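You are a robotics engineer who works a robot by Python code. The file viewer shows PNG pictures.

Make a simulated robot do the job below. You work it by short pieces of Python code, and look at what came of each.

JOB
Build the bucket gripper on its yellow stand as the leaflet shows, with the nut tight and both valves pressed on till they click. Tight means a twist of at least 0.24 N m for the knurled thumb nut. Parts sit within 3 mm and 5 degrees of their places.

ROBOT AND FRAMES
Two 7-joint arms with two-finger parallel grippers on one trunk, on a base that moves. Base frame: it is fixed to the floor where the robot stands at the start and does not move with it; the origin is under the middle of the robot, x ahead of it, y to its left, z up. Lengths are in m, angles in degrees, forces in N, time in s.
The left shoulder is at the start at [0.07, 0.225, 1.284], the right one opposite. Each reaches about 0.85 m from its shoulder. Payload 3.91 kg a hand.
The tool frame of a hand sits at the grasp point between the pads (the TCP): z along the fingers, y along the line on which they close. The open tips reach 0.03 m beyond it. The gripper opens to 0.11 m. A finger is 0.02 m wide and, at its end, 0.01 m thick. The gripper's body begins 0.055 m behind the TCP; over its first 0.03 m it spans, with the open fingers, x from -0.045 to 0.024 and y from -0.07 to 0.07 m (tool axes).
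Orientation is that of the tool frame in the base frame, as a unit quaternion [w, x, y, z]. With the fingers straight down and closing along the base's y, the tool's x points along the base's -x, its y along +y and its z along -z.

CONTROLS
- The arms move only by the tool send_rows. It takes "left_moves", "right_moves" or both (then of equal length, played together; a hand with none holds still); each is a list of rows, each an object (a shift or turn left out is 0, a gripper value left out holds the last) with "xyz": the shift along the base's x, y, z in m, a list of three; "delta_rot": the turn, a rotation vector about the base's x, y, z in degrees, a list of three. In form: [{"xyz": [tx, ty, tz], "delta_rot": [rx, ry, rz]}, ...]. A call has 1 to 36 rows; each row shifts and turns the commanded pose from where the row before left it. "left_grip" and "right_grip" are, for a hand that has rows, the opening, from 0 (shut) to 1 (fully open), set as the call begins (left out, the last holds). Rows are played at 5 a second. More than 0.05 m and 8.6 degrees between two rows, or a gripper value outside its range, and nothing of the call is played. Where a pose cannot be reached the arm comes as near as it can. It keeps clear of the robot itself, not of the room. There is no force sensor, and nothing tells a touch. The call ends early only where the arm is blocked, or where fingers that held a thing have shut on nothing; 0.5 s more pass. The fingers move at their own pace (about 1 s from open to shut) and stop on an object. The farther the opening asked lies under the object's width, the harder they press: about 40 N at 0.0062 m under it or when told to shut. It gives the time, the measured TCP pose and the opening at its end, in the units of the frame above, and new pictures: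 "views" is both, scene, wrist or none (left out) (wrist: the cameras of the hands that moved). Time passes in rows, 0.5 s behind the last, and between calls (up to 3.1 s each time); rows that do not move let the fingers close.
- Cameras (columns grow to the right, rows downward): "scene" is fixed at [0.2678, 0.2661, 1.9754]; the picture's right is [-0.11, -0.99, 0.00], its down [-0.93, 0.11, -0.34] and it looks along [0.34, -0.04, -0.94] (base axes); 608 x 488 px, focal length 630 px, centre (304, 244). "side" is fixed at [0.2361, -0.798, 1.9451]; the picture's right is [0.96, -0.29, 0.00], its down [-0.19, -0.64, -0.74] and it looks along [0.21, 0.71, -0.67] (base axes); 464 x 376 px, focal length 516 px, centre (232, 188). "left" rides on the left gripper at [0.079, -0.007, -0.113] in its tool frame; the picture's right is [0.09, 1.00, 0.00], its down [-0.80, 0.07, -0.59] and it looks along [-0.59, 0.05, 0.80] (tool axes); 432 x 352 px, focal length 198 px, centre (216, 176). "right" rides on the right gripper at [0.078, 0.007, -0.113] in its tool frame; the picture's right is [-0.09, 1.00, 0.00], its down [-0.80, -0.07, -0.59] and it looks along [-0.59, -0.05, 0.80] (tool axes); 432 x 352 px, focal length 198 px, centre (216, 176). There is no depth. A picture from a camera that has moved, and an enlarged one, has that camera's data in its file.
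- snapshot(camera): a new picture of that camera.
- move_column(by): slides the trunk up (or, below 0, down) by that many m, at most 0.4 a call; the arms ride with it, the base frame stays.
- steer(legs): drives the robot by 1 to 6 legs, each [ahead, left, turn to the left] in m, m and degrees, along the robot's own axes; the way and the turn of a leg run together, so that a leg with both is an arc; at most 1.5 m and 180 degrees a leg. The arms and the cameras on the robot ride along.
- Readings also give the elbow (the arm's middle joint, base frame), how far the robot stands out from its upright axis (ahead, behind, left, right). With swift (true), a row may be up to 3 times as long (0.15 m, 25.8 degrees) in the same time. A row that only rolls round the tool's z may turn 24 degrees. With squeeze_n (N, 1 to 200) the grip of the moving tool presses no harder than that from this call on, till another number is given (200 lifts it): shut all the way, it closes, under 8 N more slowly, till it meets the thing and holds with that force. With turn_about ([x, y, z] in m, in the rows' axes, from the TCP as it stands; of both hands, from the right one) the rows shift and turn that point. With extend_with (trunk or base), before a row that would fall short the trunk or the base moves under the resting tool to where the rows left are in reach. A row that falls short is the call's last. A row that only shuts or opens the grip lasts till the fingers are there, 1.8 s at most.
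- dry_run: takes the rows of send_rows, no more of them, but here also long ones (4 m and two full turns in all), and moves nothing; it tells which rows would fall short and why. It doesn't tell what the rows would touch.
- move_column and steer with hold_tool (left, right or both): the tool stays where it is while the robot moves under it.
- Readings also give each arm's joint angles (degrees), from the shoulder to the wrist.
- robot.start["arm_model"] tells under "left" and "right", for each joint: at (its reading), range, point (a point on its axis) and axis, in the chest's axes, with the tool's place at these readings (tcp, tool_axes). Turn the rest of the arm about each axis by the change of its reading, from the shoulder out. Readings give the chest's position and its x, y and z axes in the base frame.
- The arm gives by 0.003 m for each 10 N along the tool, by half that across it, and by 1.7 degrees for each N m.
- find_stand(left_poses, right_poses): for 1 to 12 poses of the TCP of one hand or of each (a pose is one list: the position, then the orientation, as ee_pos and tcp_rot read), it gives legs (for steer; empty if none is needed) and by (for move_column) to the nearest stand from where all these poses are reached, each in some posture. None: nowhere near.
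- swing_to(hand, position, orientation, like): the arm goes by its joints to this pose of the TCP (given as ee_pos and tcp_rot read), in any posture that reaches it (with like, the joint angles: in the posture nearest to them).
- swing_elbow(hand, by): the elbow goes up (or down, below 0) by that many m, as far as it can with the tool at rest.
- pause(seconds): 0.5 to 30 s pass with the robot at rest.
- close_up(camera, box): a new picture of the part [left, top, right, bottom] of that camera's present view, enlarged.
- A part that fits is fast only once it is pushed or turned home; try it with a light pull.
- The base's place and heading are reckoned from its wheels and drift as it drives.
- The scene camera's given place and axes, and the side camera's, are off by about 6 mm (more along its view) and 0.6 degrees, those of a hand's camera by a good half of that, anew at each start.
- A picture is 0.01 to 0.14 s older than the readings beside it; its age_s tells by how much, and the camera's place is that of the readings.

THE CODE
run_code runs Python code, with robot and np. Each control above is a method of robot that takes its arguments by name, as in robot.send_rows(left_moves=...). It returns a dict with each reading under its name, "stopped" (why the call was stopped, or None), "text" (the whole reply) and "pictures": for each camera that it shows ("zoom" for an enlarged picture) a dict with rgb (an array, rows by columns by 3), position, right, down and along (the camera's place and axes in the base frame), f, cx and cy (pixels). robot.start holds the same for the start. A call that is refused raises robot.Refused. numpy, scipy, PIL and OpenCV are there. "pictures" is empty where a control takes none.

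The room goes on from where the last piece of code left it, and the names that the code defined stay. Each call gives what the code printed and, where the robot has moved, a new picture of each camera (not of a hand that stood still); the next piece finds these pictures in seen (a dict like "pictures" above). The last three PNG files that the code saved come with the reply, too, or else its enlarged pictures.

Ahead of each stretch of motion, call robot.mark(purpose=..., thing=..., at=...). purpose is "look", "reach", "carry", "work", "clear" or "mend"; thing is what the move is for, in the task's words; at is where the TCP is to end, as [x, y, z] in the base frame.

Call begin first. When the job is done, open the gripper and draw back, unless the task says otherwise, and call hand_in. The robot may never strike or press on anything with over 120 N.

Request:
begin()

```text
The code runs in /workdir/runs/start0.
t: 0.0
left_ee_pos: [0.3501, 0.3199, 1.1468]
left_tcp_rot: [0.0, 0.0, 1.0, 0.0]
left_opening: 0.1099
left_joint angles: [-3.2, 123.1, 17.0, 130.8, -75.4, 32.5, 141.2]
left_elbow: [0.1002, 0.4751, 1.4516]
right_ee_pos: [0.4296, -0.3603, 1.1008]
right_tcp_rot: [0.0, -0.001, 1.0, 0.0]
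right_opening: 0.1099
right_joint angles: [-24.1, 126.1, 20.1, 112.3, -68.5, 26.5, 131.5]
right_elbow: [0.1632, -0.4642, 1.4425]
trunk travel left (down, up): [-0.779, 0.161]
robot x, y, heading: [-0.002, 0.0021, -0.0]
stands out: [0.482, 0.265, 0.554, 0.544]
chest position: [0.0033, -0.0, 1.2833]
chest axes: [[1.0, 0.0, -0.0029], [0.0, 1.0, 0.0001], [0.0029, -0.0001, 1.0]]
at 0 s; pictures: scene, right, left, side
```

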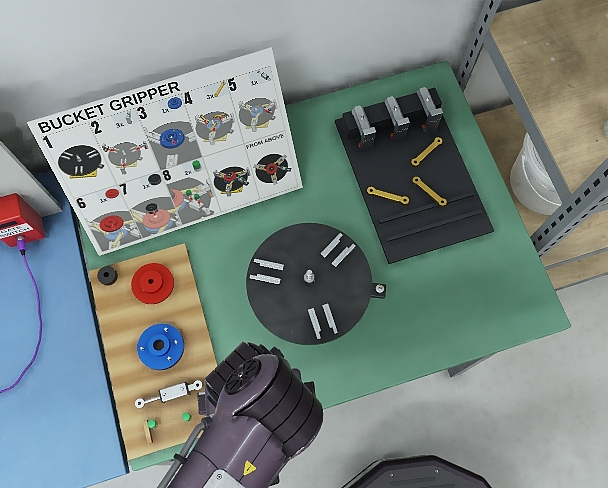

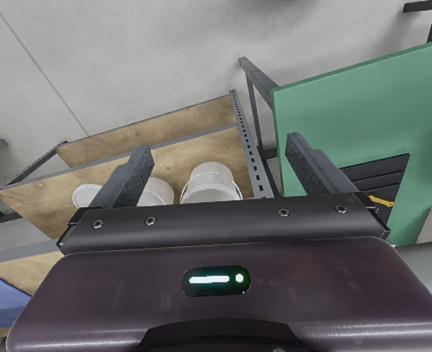

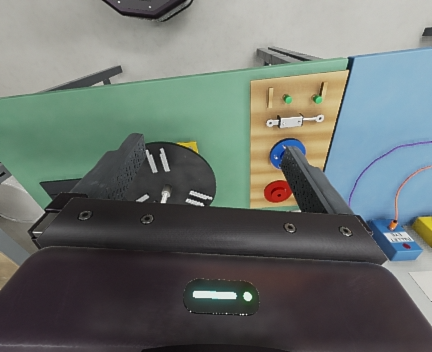

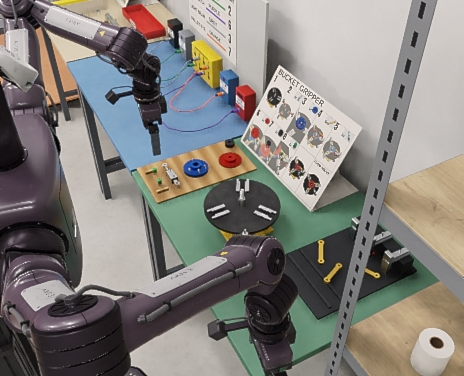

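```python
from PIL import Image
def save(p,name,scale=1):
    im=Image.fromarray(p['rgb'])
    if scale!=1: im=im.resize((int(im.width*scale),int(im.height*scale)),Image.LANCZOS)
    im.save(name)
def zoom(cam,box,name=None,scale=1):
    r=robot.close_up(camera=cam,box=list(box))
    p=r['pictures']['zoom']
    if name: save(p,name,scale)
    return p
p=zoom('scene',[20,40,310,270],'a.png',2)
print(p['rgb'].shape,{k:v for k,v in p.items() if k!='rgb'})
print(robot.start.keys())
print(robot.start['arm_model'])
```

```text
(488, 608, 3) {'position': array([0.2678, 0.2661, 1.9754]), 'right': array([-0.1146, -0.9934,  0.    ]), 'down': array([-0.9344,  0.1078, -0.3394]), 'along': array([ 0.3372, -0.0389, -0.9406]), 'f': 1320.1, 'cx': 595.4, 'cy': 430.6, 'age_s': 0.042}
dict_keys(['stopped', 'text', 't', 'left_ee_pos', 'left_tcp_rot', 'left_opening', 'left_joint angles', 'left_elbow', 'right_ee_pos', 'right_tcp_rot', 'right_opening', 'right_joint angles', 'right_elbow', 'trunk travel left (down, up)', 'robot x, y, heading', 'stands out', 'chest position', 'chest axes', 'pictures', 'arm_model'])
{'left': {'at': [-3.18, 123.09, 17.01, 130.82, -75.38, 32.47, 141.15], 'range': [[-66.0, 170.0], [-23.0, 147.0], [-147.0, 147.0], [2.0, 144.0], [-84.0, 84.0], [-115.0, 115.0], [-172.0, 172.0]], 'point': [[0.0662, 0.1551, 0.0004], [0.0662, 0.2251, 0.0004], [0.0688, 0.3005, 0.0494], [0.0942, 0.4733, 0.1678], [0.3107, 0.2933, 0.119], [0.3423, 0.3186, 0.0559], [0.3426, 0.3185, 0.0009]], 'axis': [[0.0, -1.0, 0.0001], [0.9986, 0.0, -0.0525], [-0.0287, -0.8378, -0.5451], [0.25, 0.522, -0.8155], [-0.6543, -0.5297, -0.5397], [-0.6275, 0.7786, -0.0035], [-0.0048, 0.0006, 1.0]], 'slides': [False, False, False, False, False, False, False], 'tcp': [0.3432, 0.3184, -0.1341], 'tool_axes': [[-1.0, -0.0003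, -0.0048], [-0.0003, 1.0, -0.0006], [0.0048, -0.0006, -1.0]]}, 'right': {'at': [-24.13, 126.1, 20.11, 112.34, -68.53, 26.48, 131.45], 'range': [[-66.0, 170.0], [-23.0, 147.0], [-147.0, 147.0], [2.0, 144.0], [-84.0, 84.0], [-115.0, 115.0], [-172.0, 172.0]], 'point': [[0.0662, -0.1549, 0.0004], [0.0662, -0.2249, 0.0004], [0.0878, -0.2976, 0.0489], [0.1574, -0.4632, 0.1594], [0.3993, -0.3357, 0.0765], [0.4218, -0.3607, 0.0095], [0.4222, -0.3607, -0.0455]], 'axis': [[0.0, -1.0, 0.0001], [-0.9138, 0.0, 0.4061], [0.2393, -0.808, 0.5385], [-0.0062, 0.5533, 0.8329], [0.5904, -0.6703, 0.4496], [0.7488, 0.6627, 0.0048], [0.0063, 0.0, -1.0]], 'slides': [False, False, False, False, False, False, False], 'tcp': [0.4231, -0.3607, -0.1805], 'tool_axes': [[-1.0, -0.001, -0.0063], [-0.001, 1.0, 0.0], [0.0063, 0.0, -1.0]]}}
at 0 s; pictures: a.png
```

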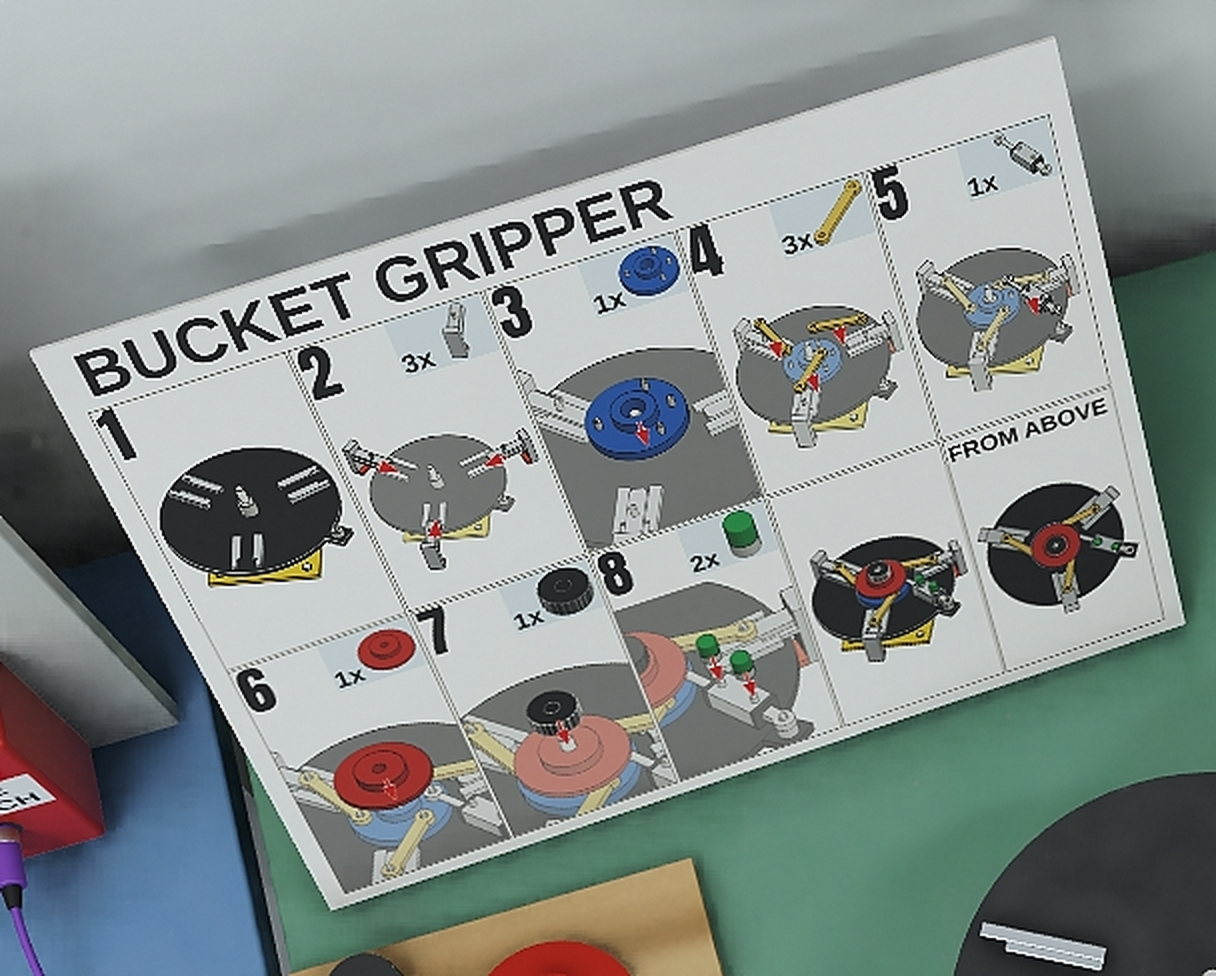

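```python
zoom('scene',[45,110,155,198],'a.png',2)
zoom('scene',[135,90,245,178],'b.png',2)
zoom('scene',[205,62,305,142],'c.png',2)
```

```text
at 0 s; pictures: a.png, b.png, c.png
```

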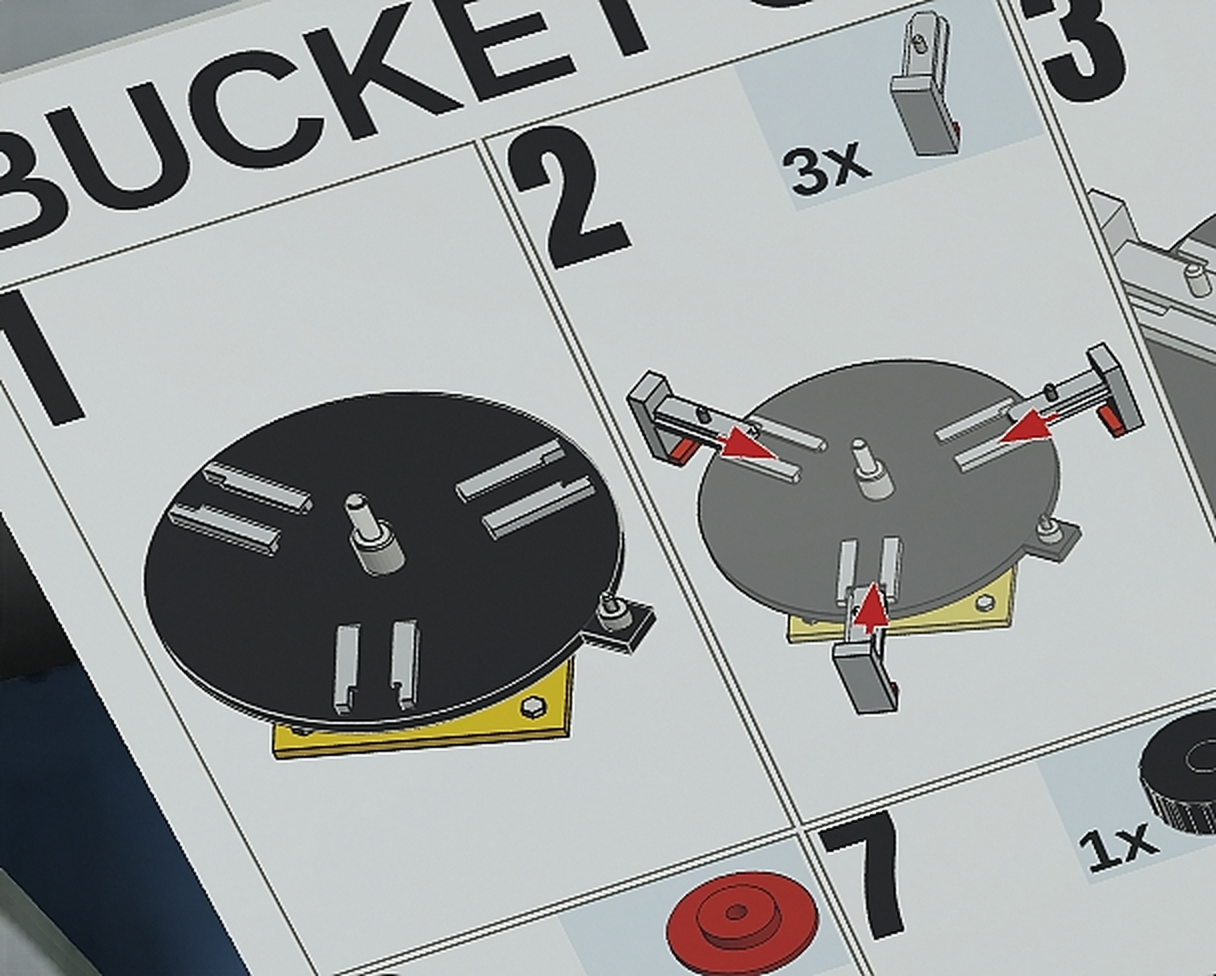

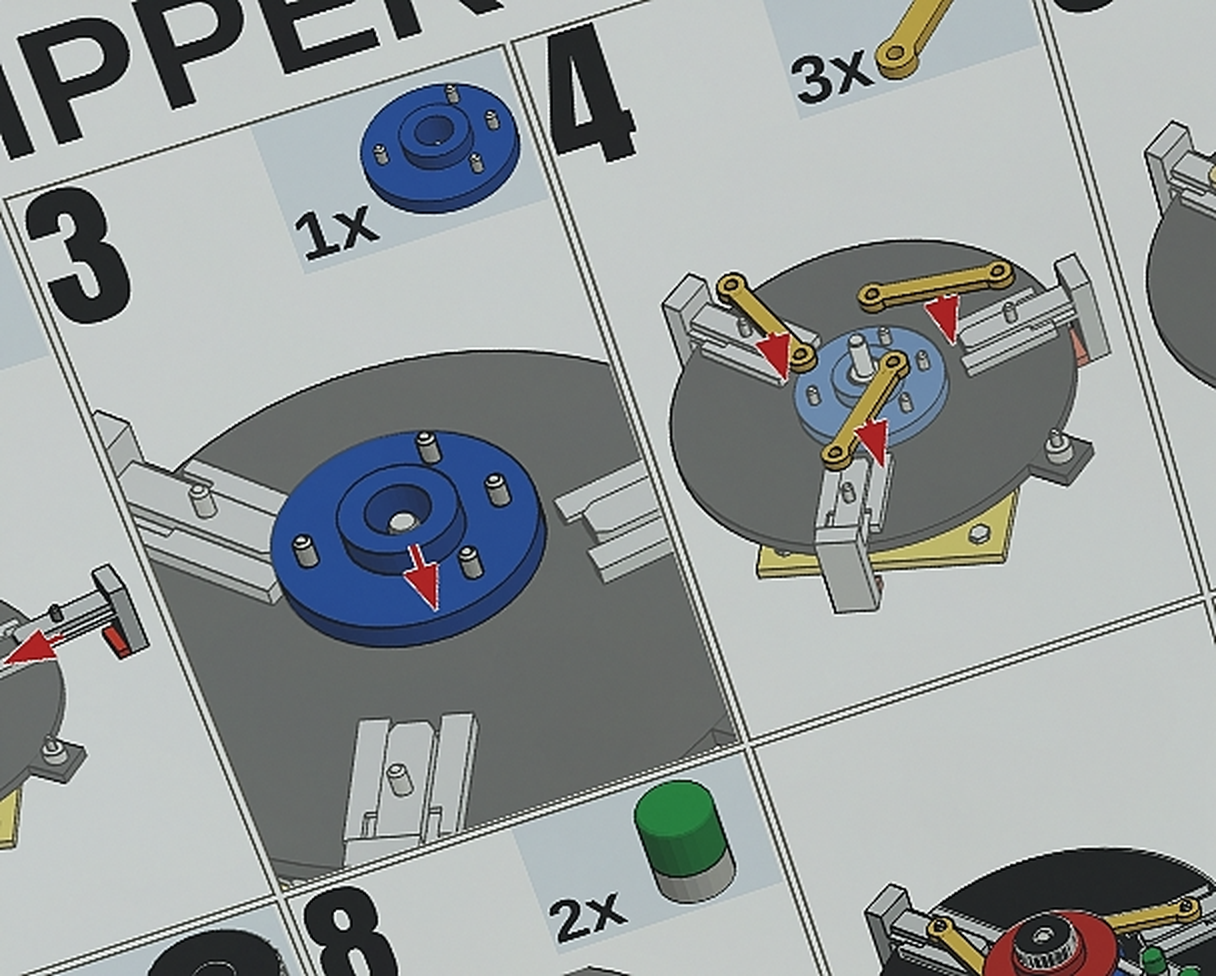

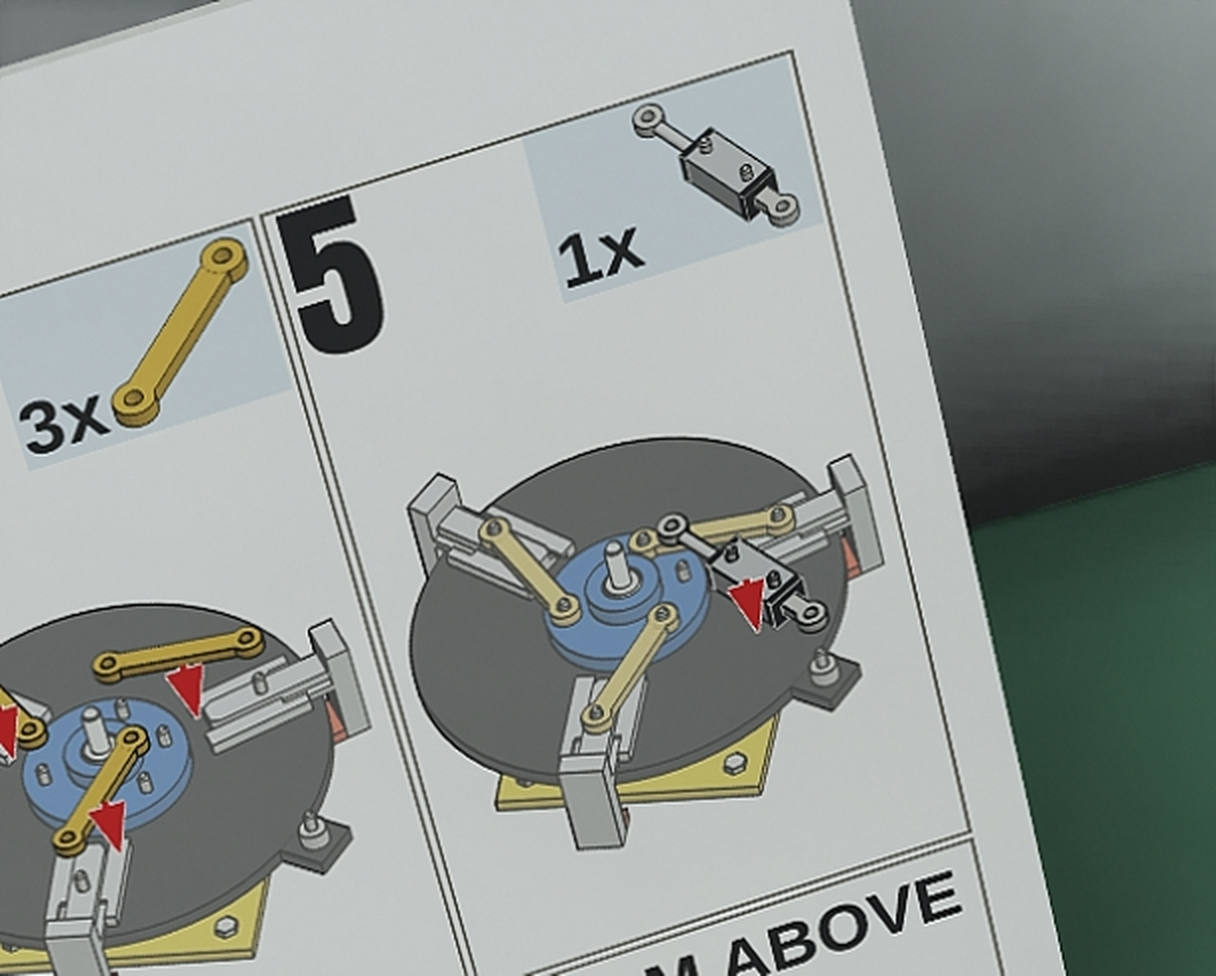

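```python
zoom('scene',[75,170,175,250],'a.png',2)
zoom('scene',[160,150,260,230],'b.png',2)
zoom('scene',[205,130,305,210],'c.png',2)
```

```text
at 0 s; pictures: a.png, b.png, c.png
```

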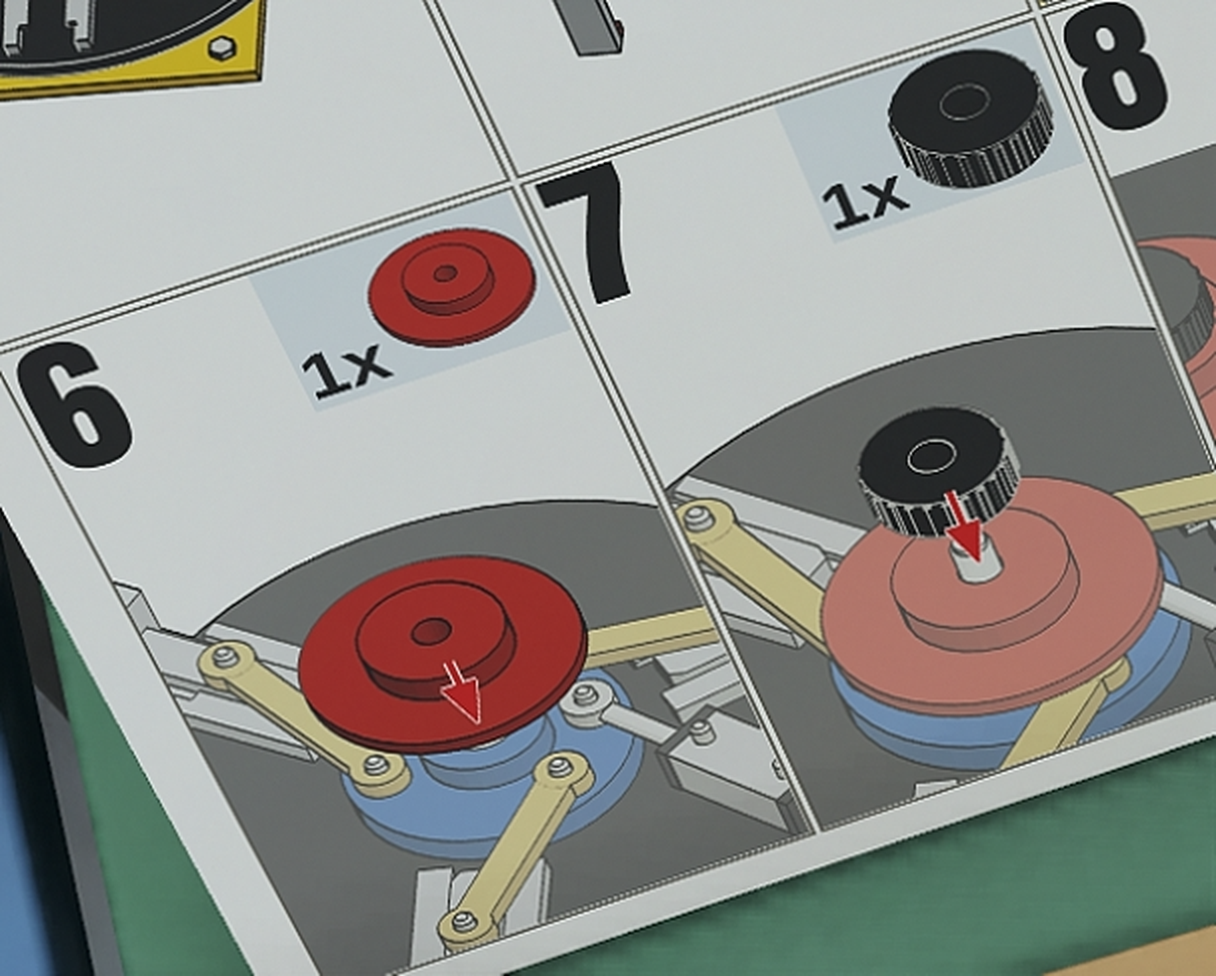

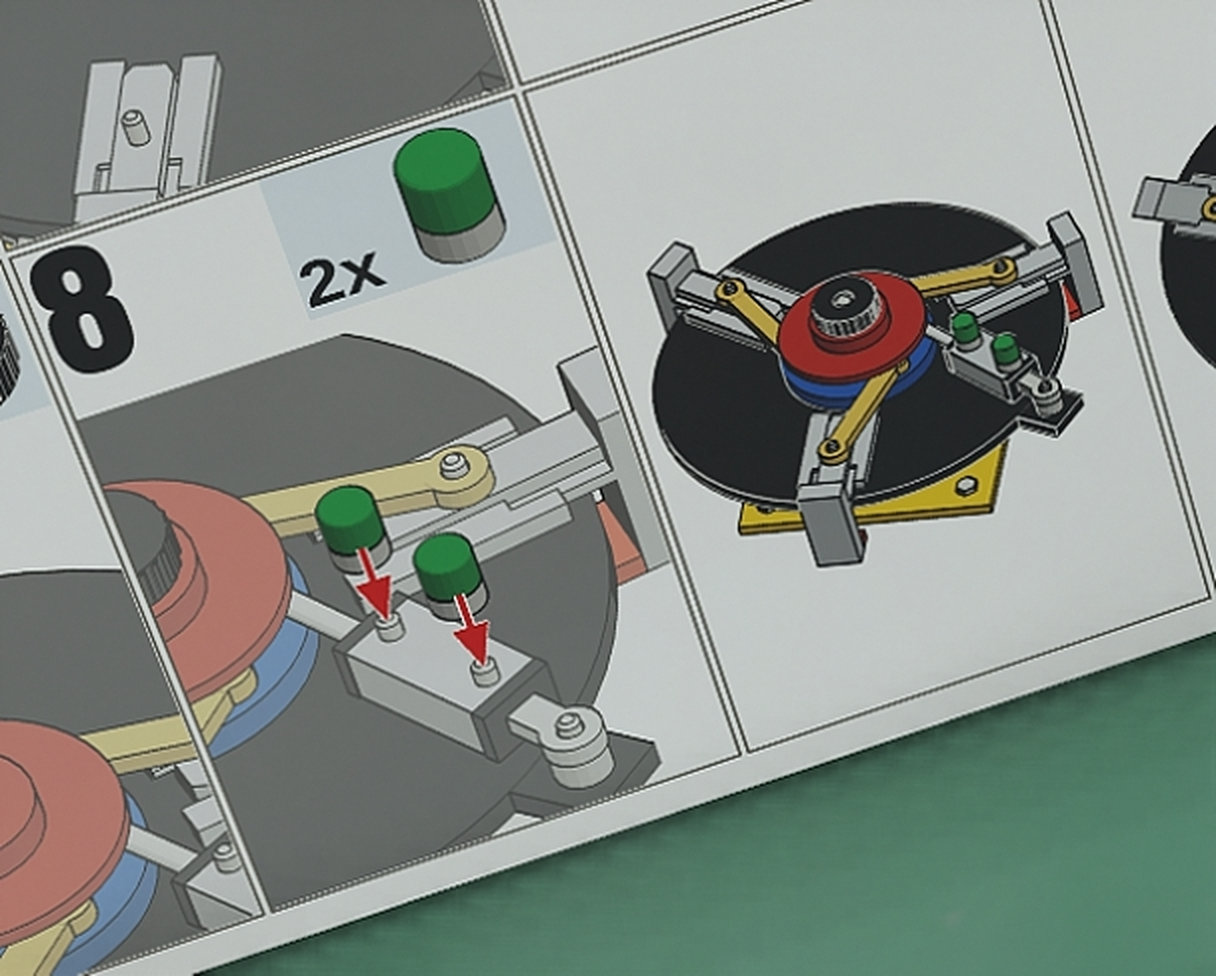

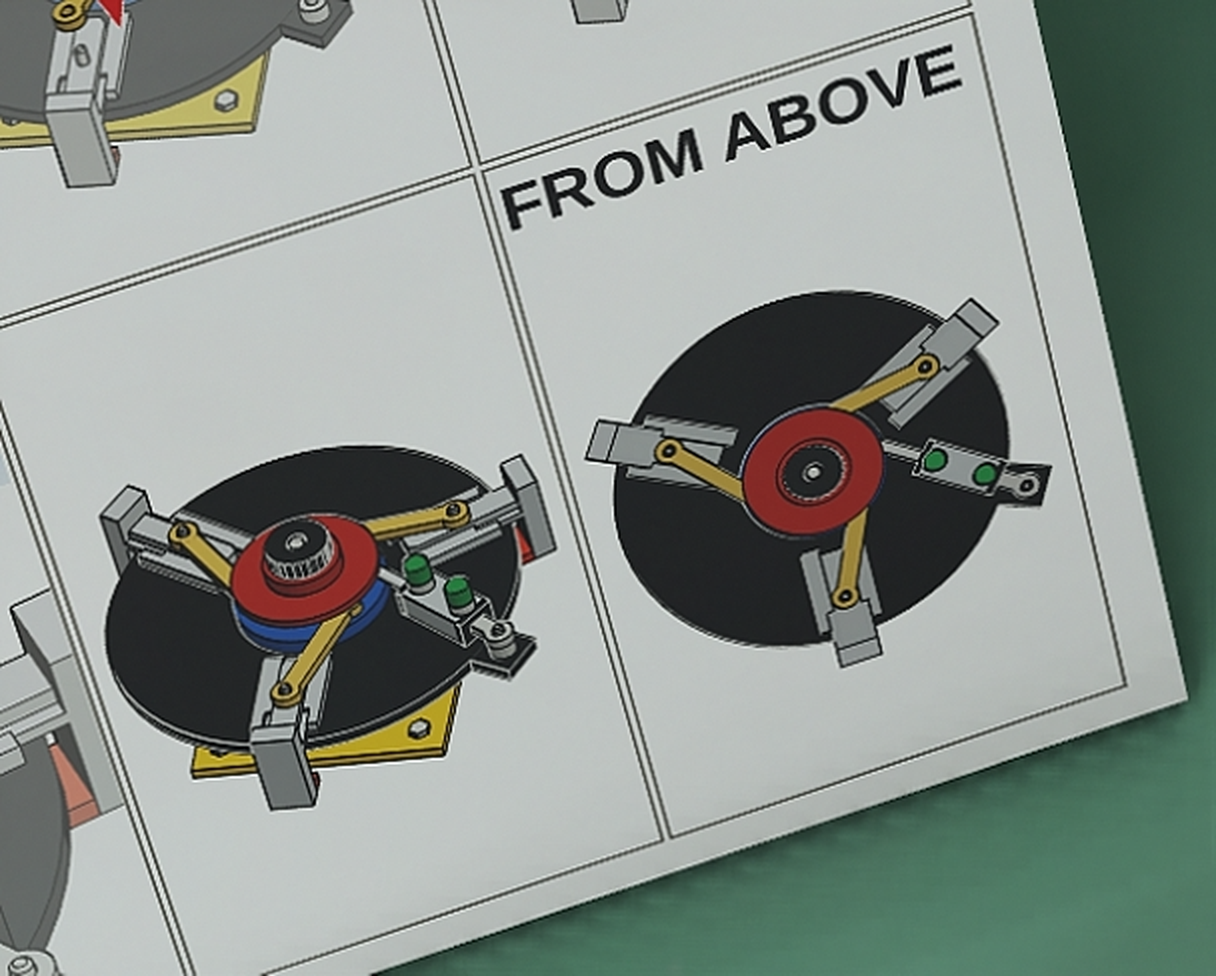

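```python
zoom('scene',[235,215,400,350],'a.png',2)
zoom('scene',[330,75,490,225],'b.png',2)
zoom('scene',[80,250,240,380],'c.png',2)
```

```text
at 0 s; pictures: a.png, b.png, c.png
```

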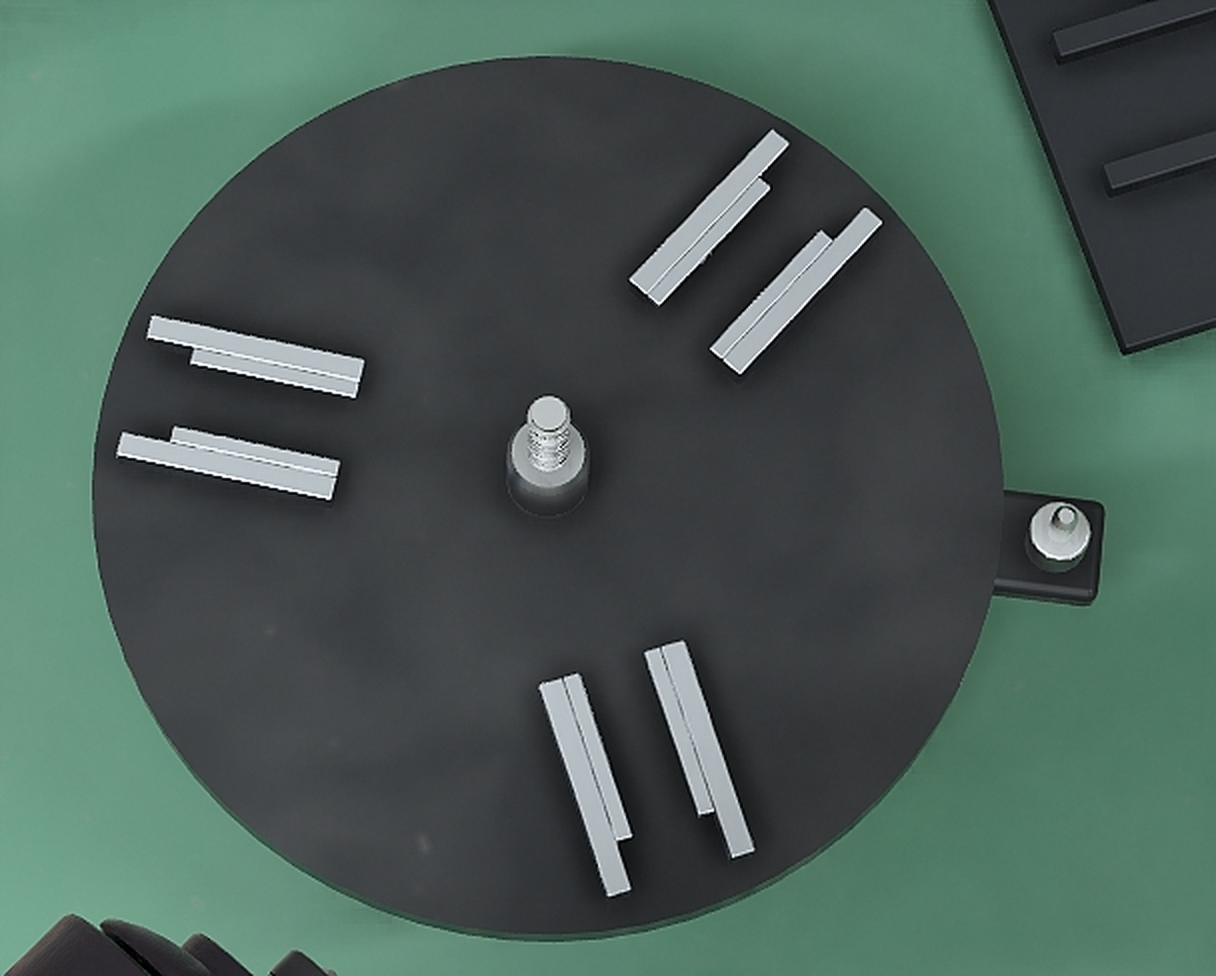

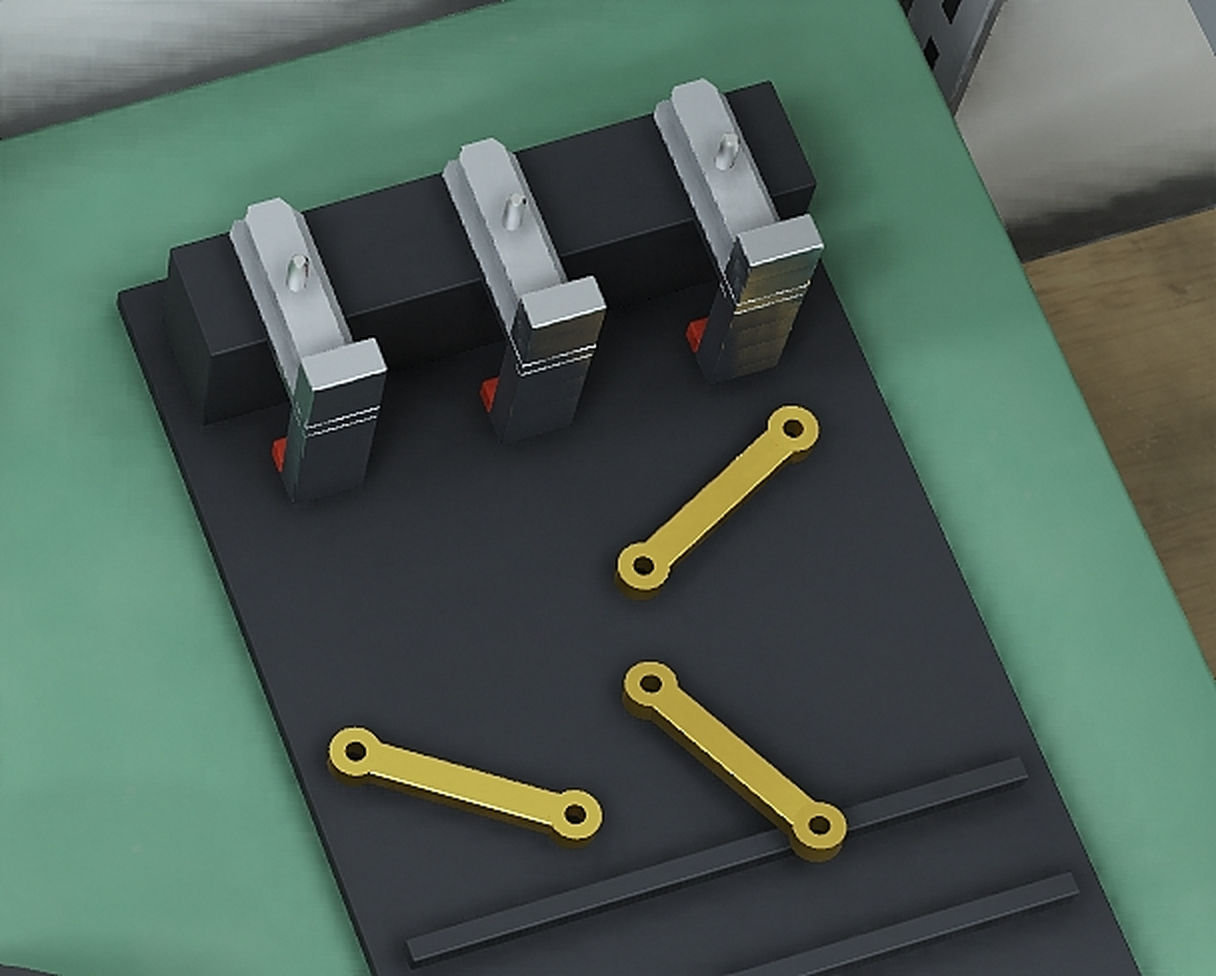

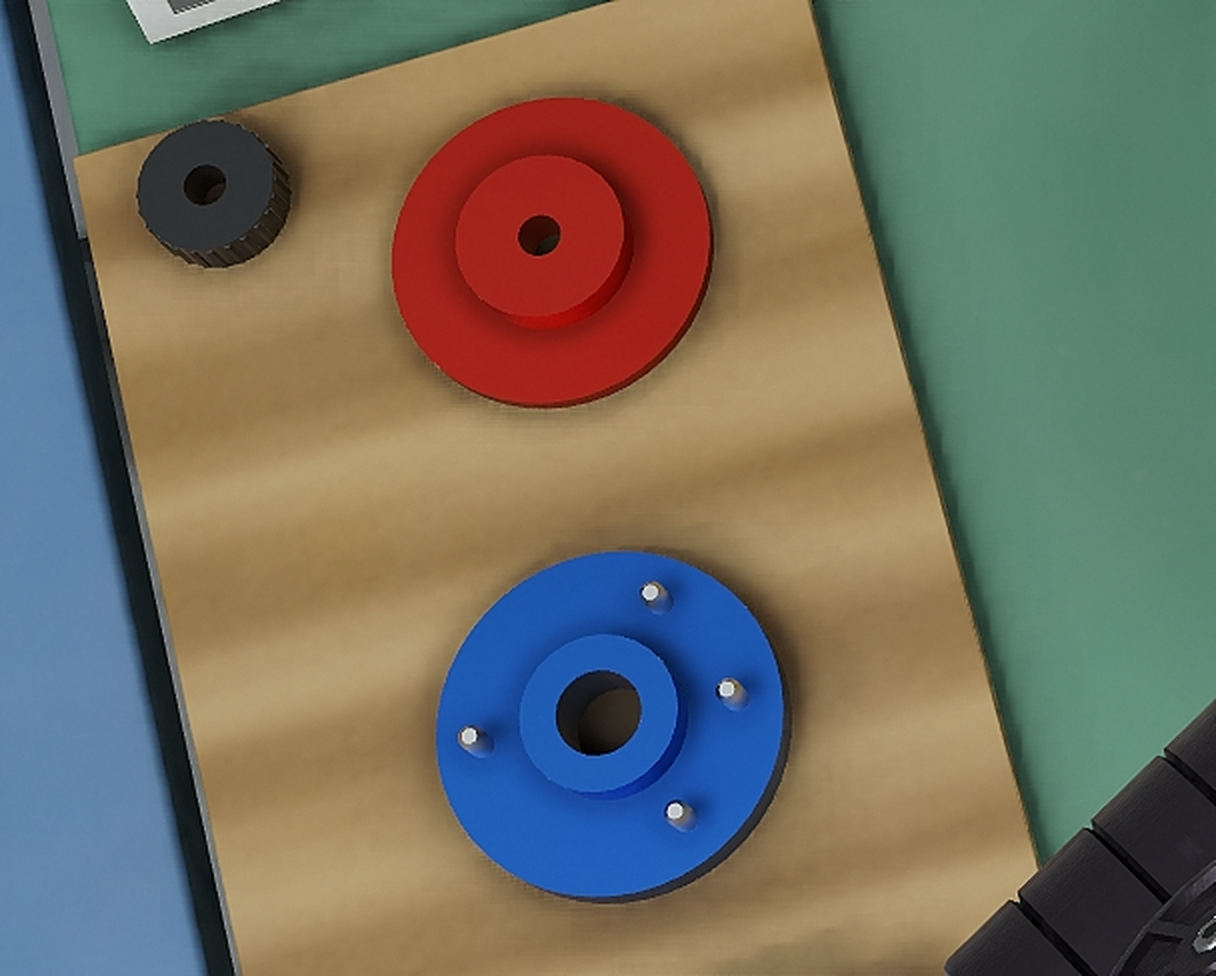

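```python
zoom('scene',[120,365,225,450],'a.png',2)
zoom('side',[190,165,300,255],'b.png',2.5)
zoom('side',[300,205,430,305],'c.png',2.5)
```

```text
at 0 s; pictures: a.png, b.png, c.png
```

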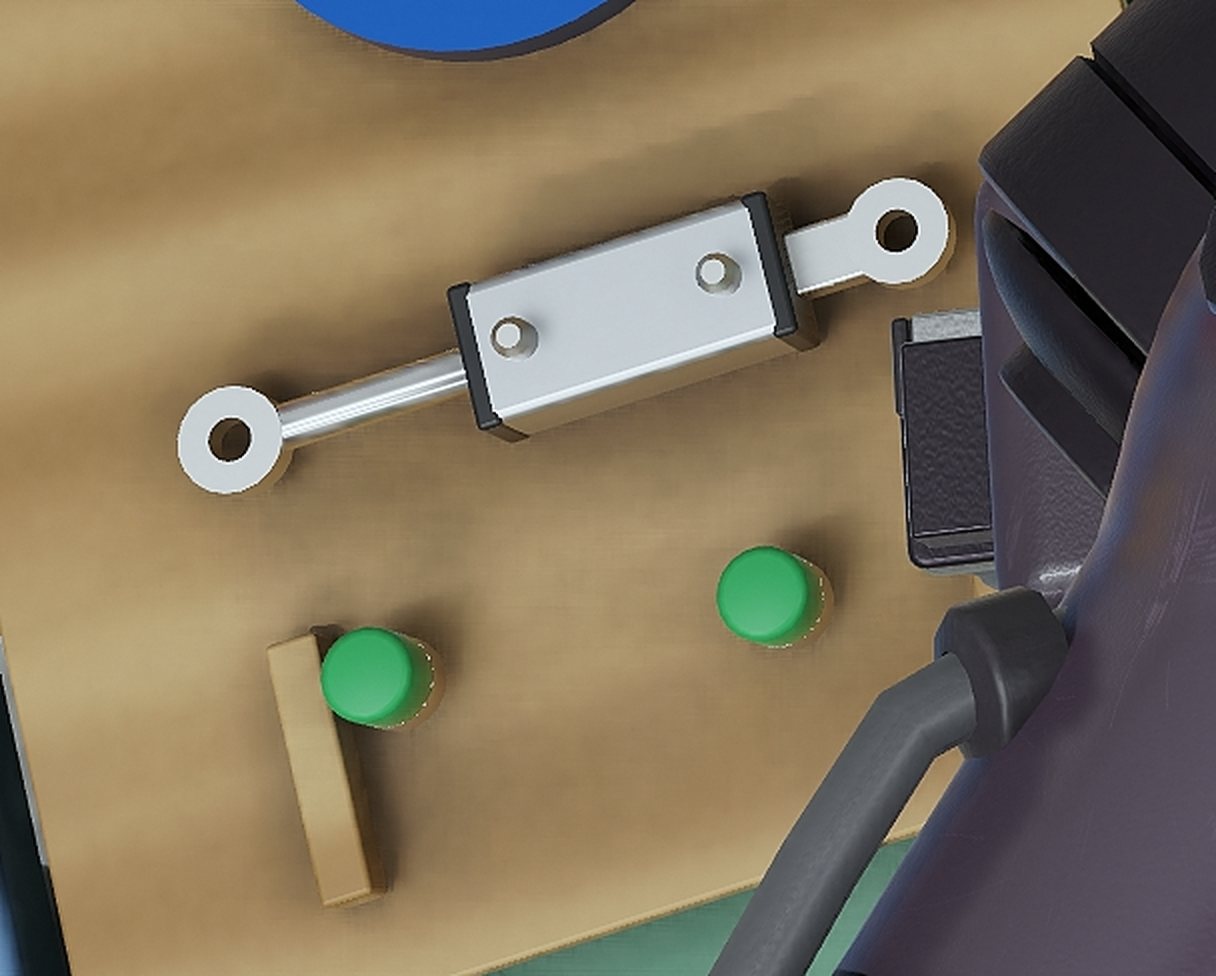

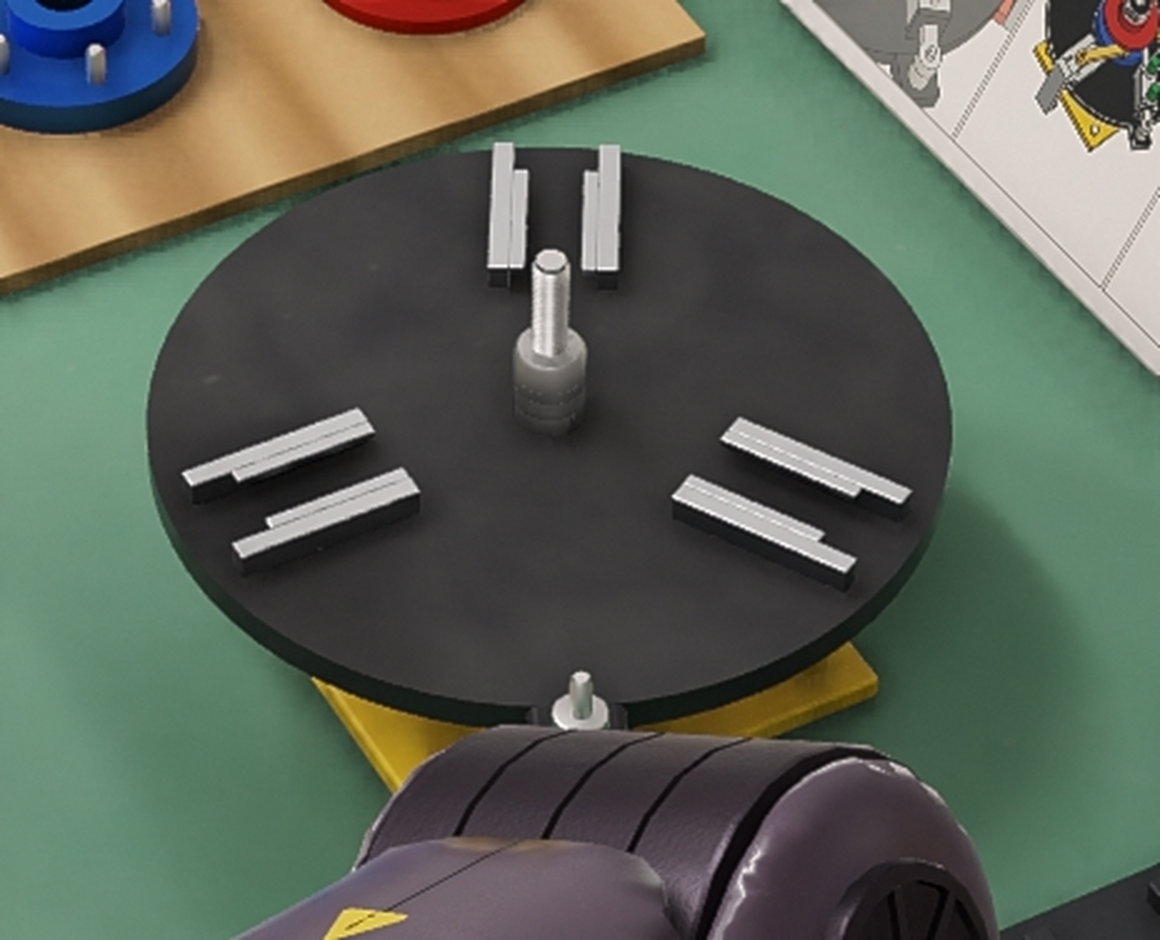

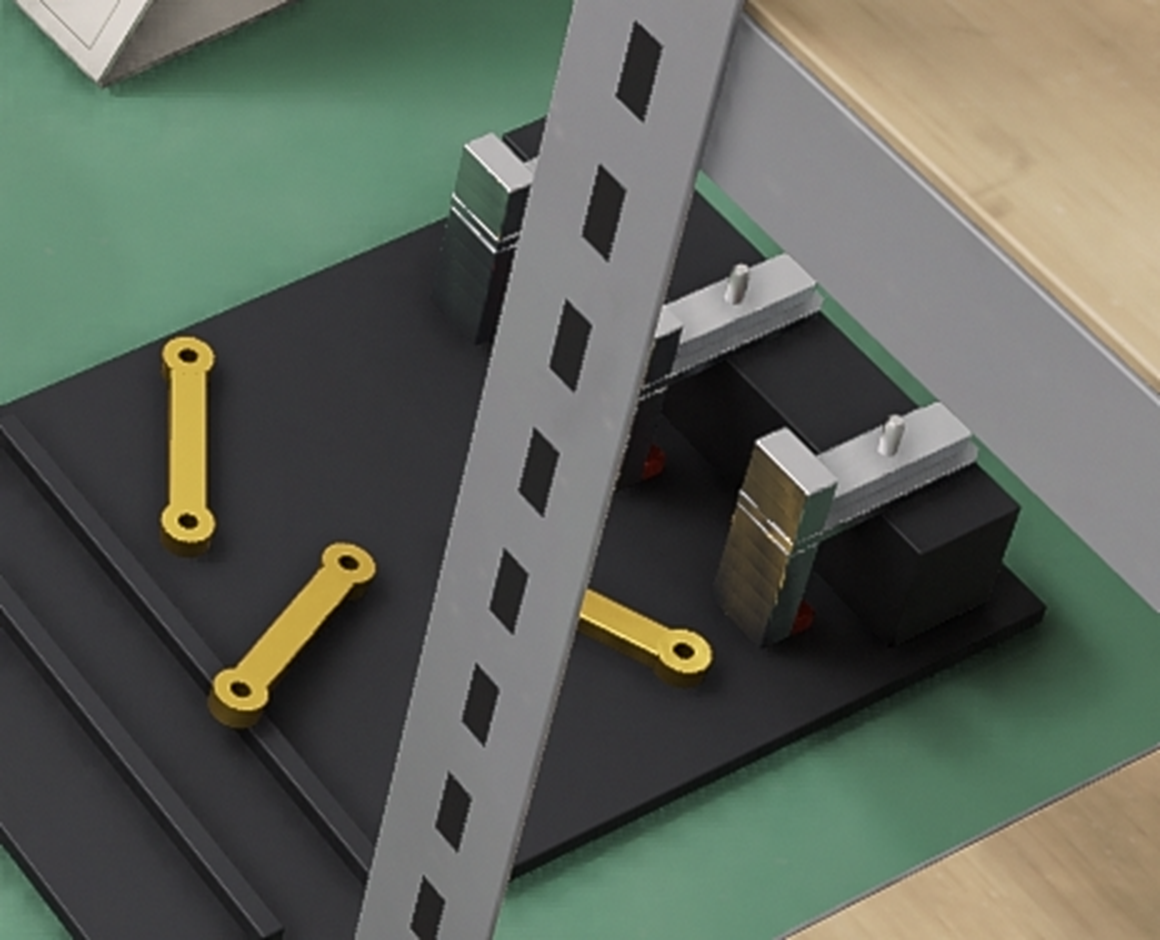

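```python
zoom('side',[135,125,250,210],'a.png',2.5)
zoom('left',[240,70,350,160],'b.png',2.5)
zoom('left',[120,130,230,220],'c.png',2.5)
```

```text
at 0 s; pictures: a.png, b.png, c.png
```

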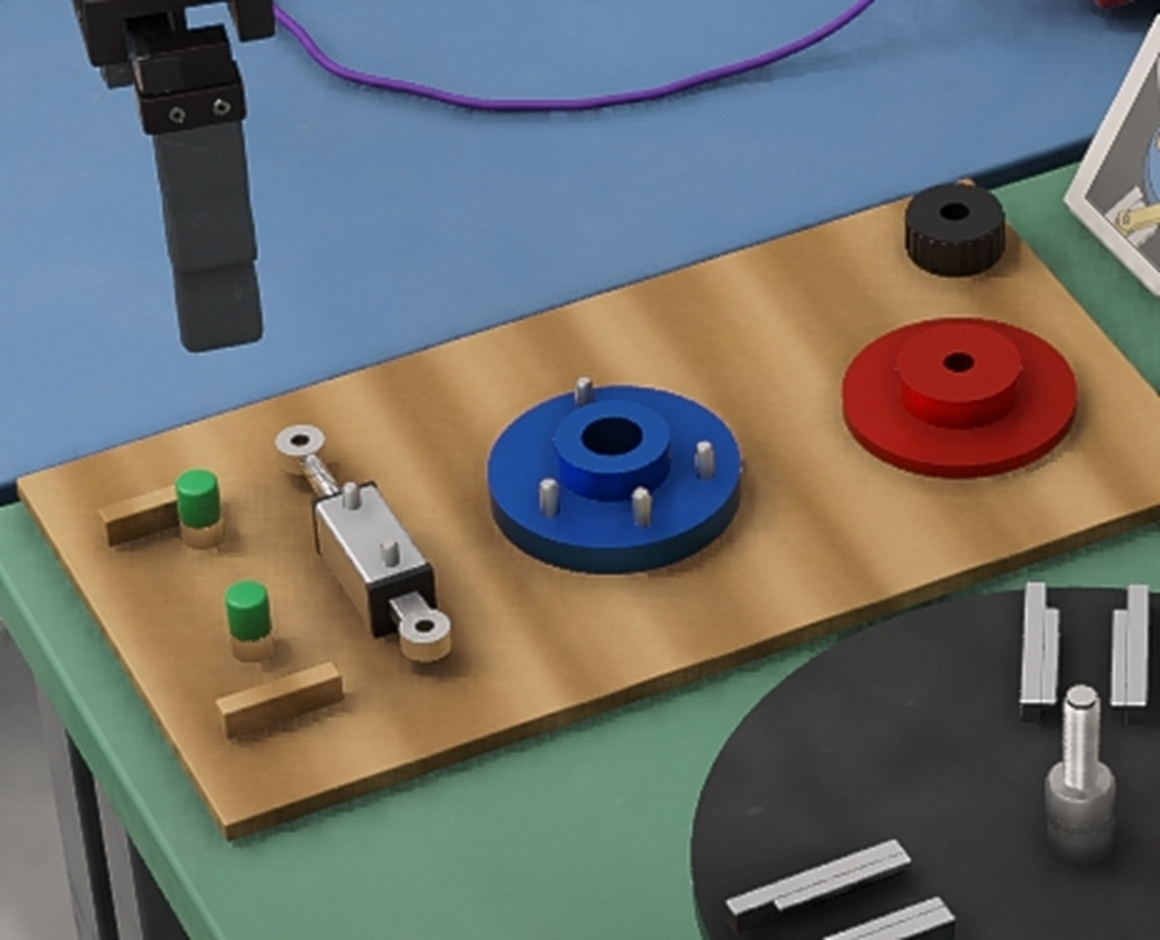

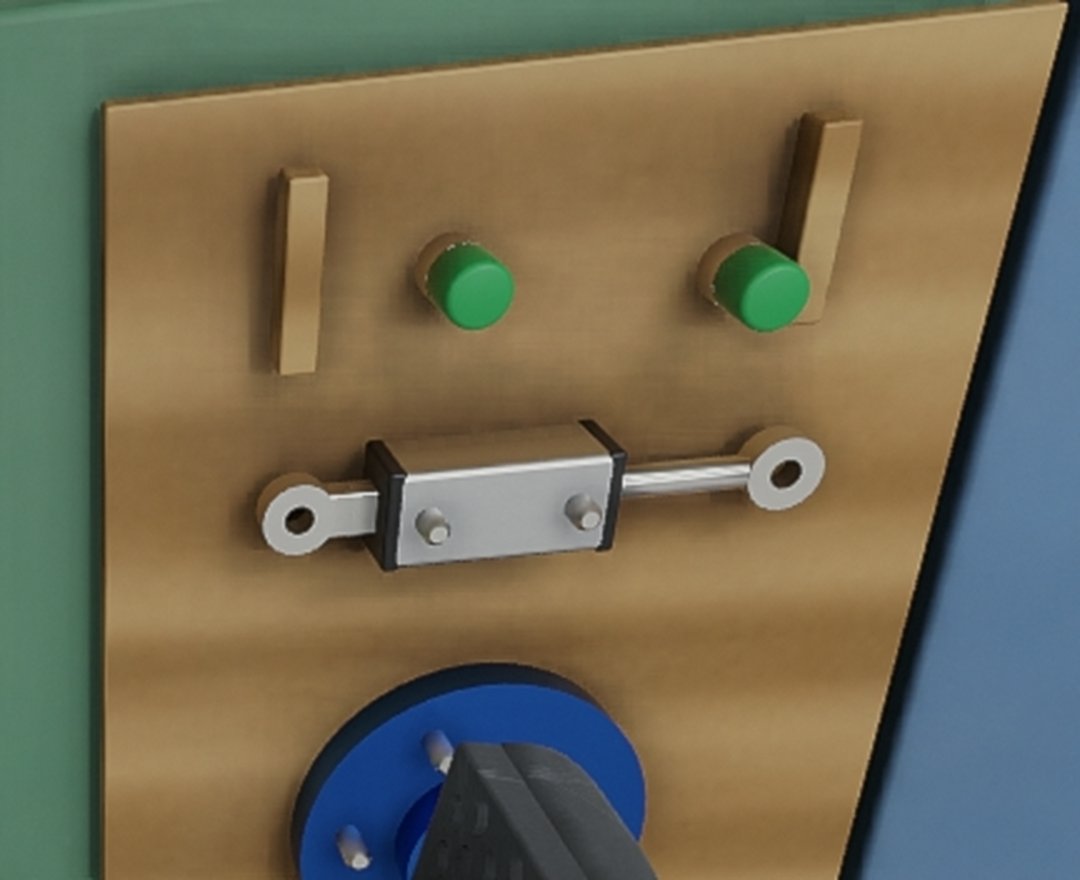

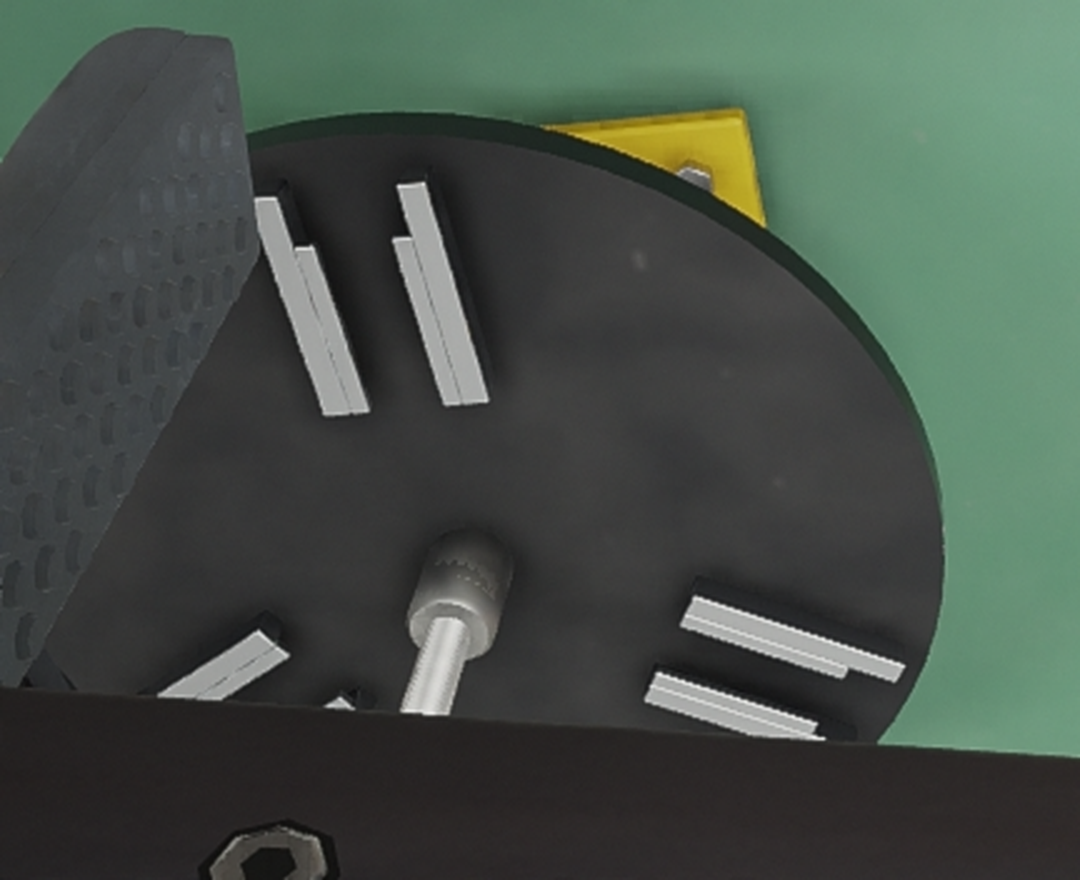

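```python
import cv2, pickle
from scipy.spatial.transform import Rotation as Rot
from scipy.optimize import least_squares
from PIL import ImageDraw
np.set_printoptions(precision=4,suppress=True,linewidth=160)
for c,p in robot.start['pictures'].items(): print(c,{k:v for k,v in p.items() if k!='rgb'})
def q2R(q): return Rot.from_quat([q[1],q[2],q[3],q[0]]).as_matrix()
def R2q(R):
    q=Rot.from_matrix(R).as_quat(); return [q[3],q[0],q[1],q[2]]
state=dict(robot.start)
PICS={}
def Z(key,cam,cx,cy,mag=6,name=None,scale=2):
    W,H={'scene':(608,488),'side':(464,376),'left':(432,352),'right':(432,352)}[cam]
    w,h=W/mag,H/mag
    x0=min(max(cx-w/2,0),W-w); y0=min(max(cy-h/2,0),H-h)
    r=robot.close_up(camera=cam,box=[x0,y0,x0+w,y0+h])
    p=dict(r['pictures']['zoom']); p['cam']=cam; p['scale']=scale
    PICS[key]=p
    if name: save(p,name,scale)
    return p
p=Z('s_c','scene',290,275,6,'a.png'); print({k:v for k,v in p.items() if k!='rgb'})
r=robot.close_up(camera='left',box=[100,100,200,180]); print(r.keys()); print(r['text'])
p=Z('s_r','scene',345,265,6,'b.png')
p=Z('s_f','scene',340,310,6,'c.png')
```

```text
scene {'position': array([0.2678, 0.2661, 1.9754]), 'right': array([-0.1146, -0.9934,  0.    ]), 'down': array([-0.9344,  0.1078, -0.3394]), 'along': array([ 0.3372, -0.0389, -0.9406]), 'f': 629.7, 'cx': 304.0, 'cy': 244.0, 'age_s': 0.042}
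right {'position': array([ 0.3511, -0.3525,  1.2129]), 'right': array([0.0869, 0.9962, 0.002 ]), 'down': array([ 0.8015, -0.0711,  0.5938]), 'along': array([ 0.5917, -0.0499, -0.8046]), 'f': 197.5, 'cx': 216.0, 'cy': 176.0, 'age_s': 0.041}
left {'position': array([0.2723, 0.3112, 1.2612]), 'right': array([-0.0891,  0.996 , -0.0012]), 'down': array([0.8019, 0.0724, 0.5931]), 'along': array([ 0.5908,  0.0519, -0.8052]), 'f': 197.5, 'cx': 216.0, 'cy': 176.0, 'age_s': 0.034}
side {'position': array([ 0.2361, -0.798 ,  1.9451]), 'right': array([ 0.9581, -0.2865,  0.    ]), 'down': array([-0.1921, -0.6425, -0.7419]), 'along': array([ 0.2125,  0.7108, -0.6706]), 'f': 516.5, 'cx': 232.0, 'cy': 188.0, 'age_s': 0.039}
{'position': array([0.2678, 0.2661, 1.9754]), 'right': array([-0.1146, -0.9934,  0.    ]), 'down': array([-0.9344,  0.1078, -0.3394]), 'along': array([ 0.3372, -0.0389, -0.9406]), 'f': 3774.8, 'cx': 387.9, 'cy': 58.2, 'age_s': 0.042, 'cam': 'scene', 'scale': 2}
dict_keys(['stopped', 'text', '4.32 times; it has an f, cx and cy of its own', 'pictures'])
4.32 times; it has an f, cx and cy of its own
at 0 s; pictures: a.png, b.png, c.png
```

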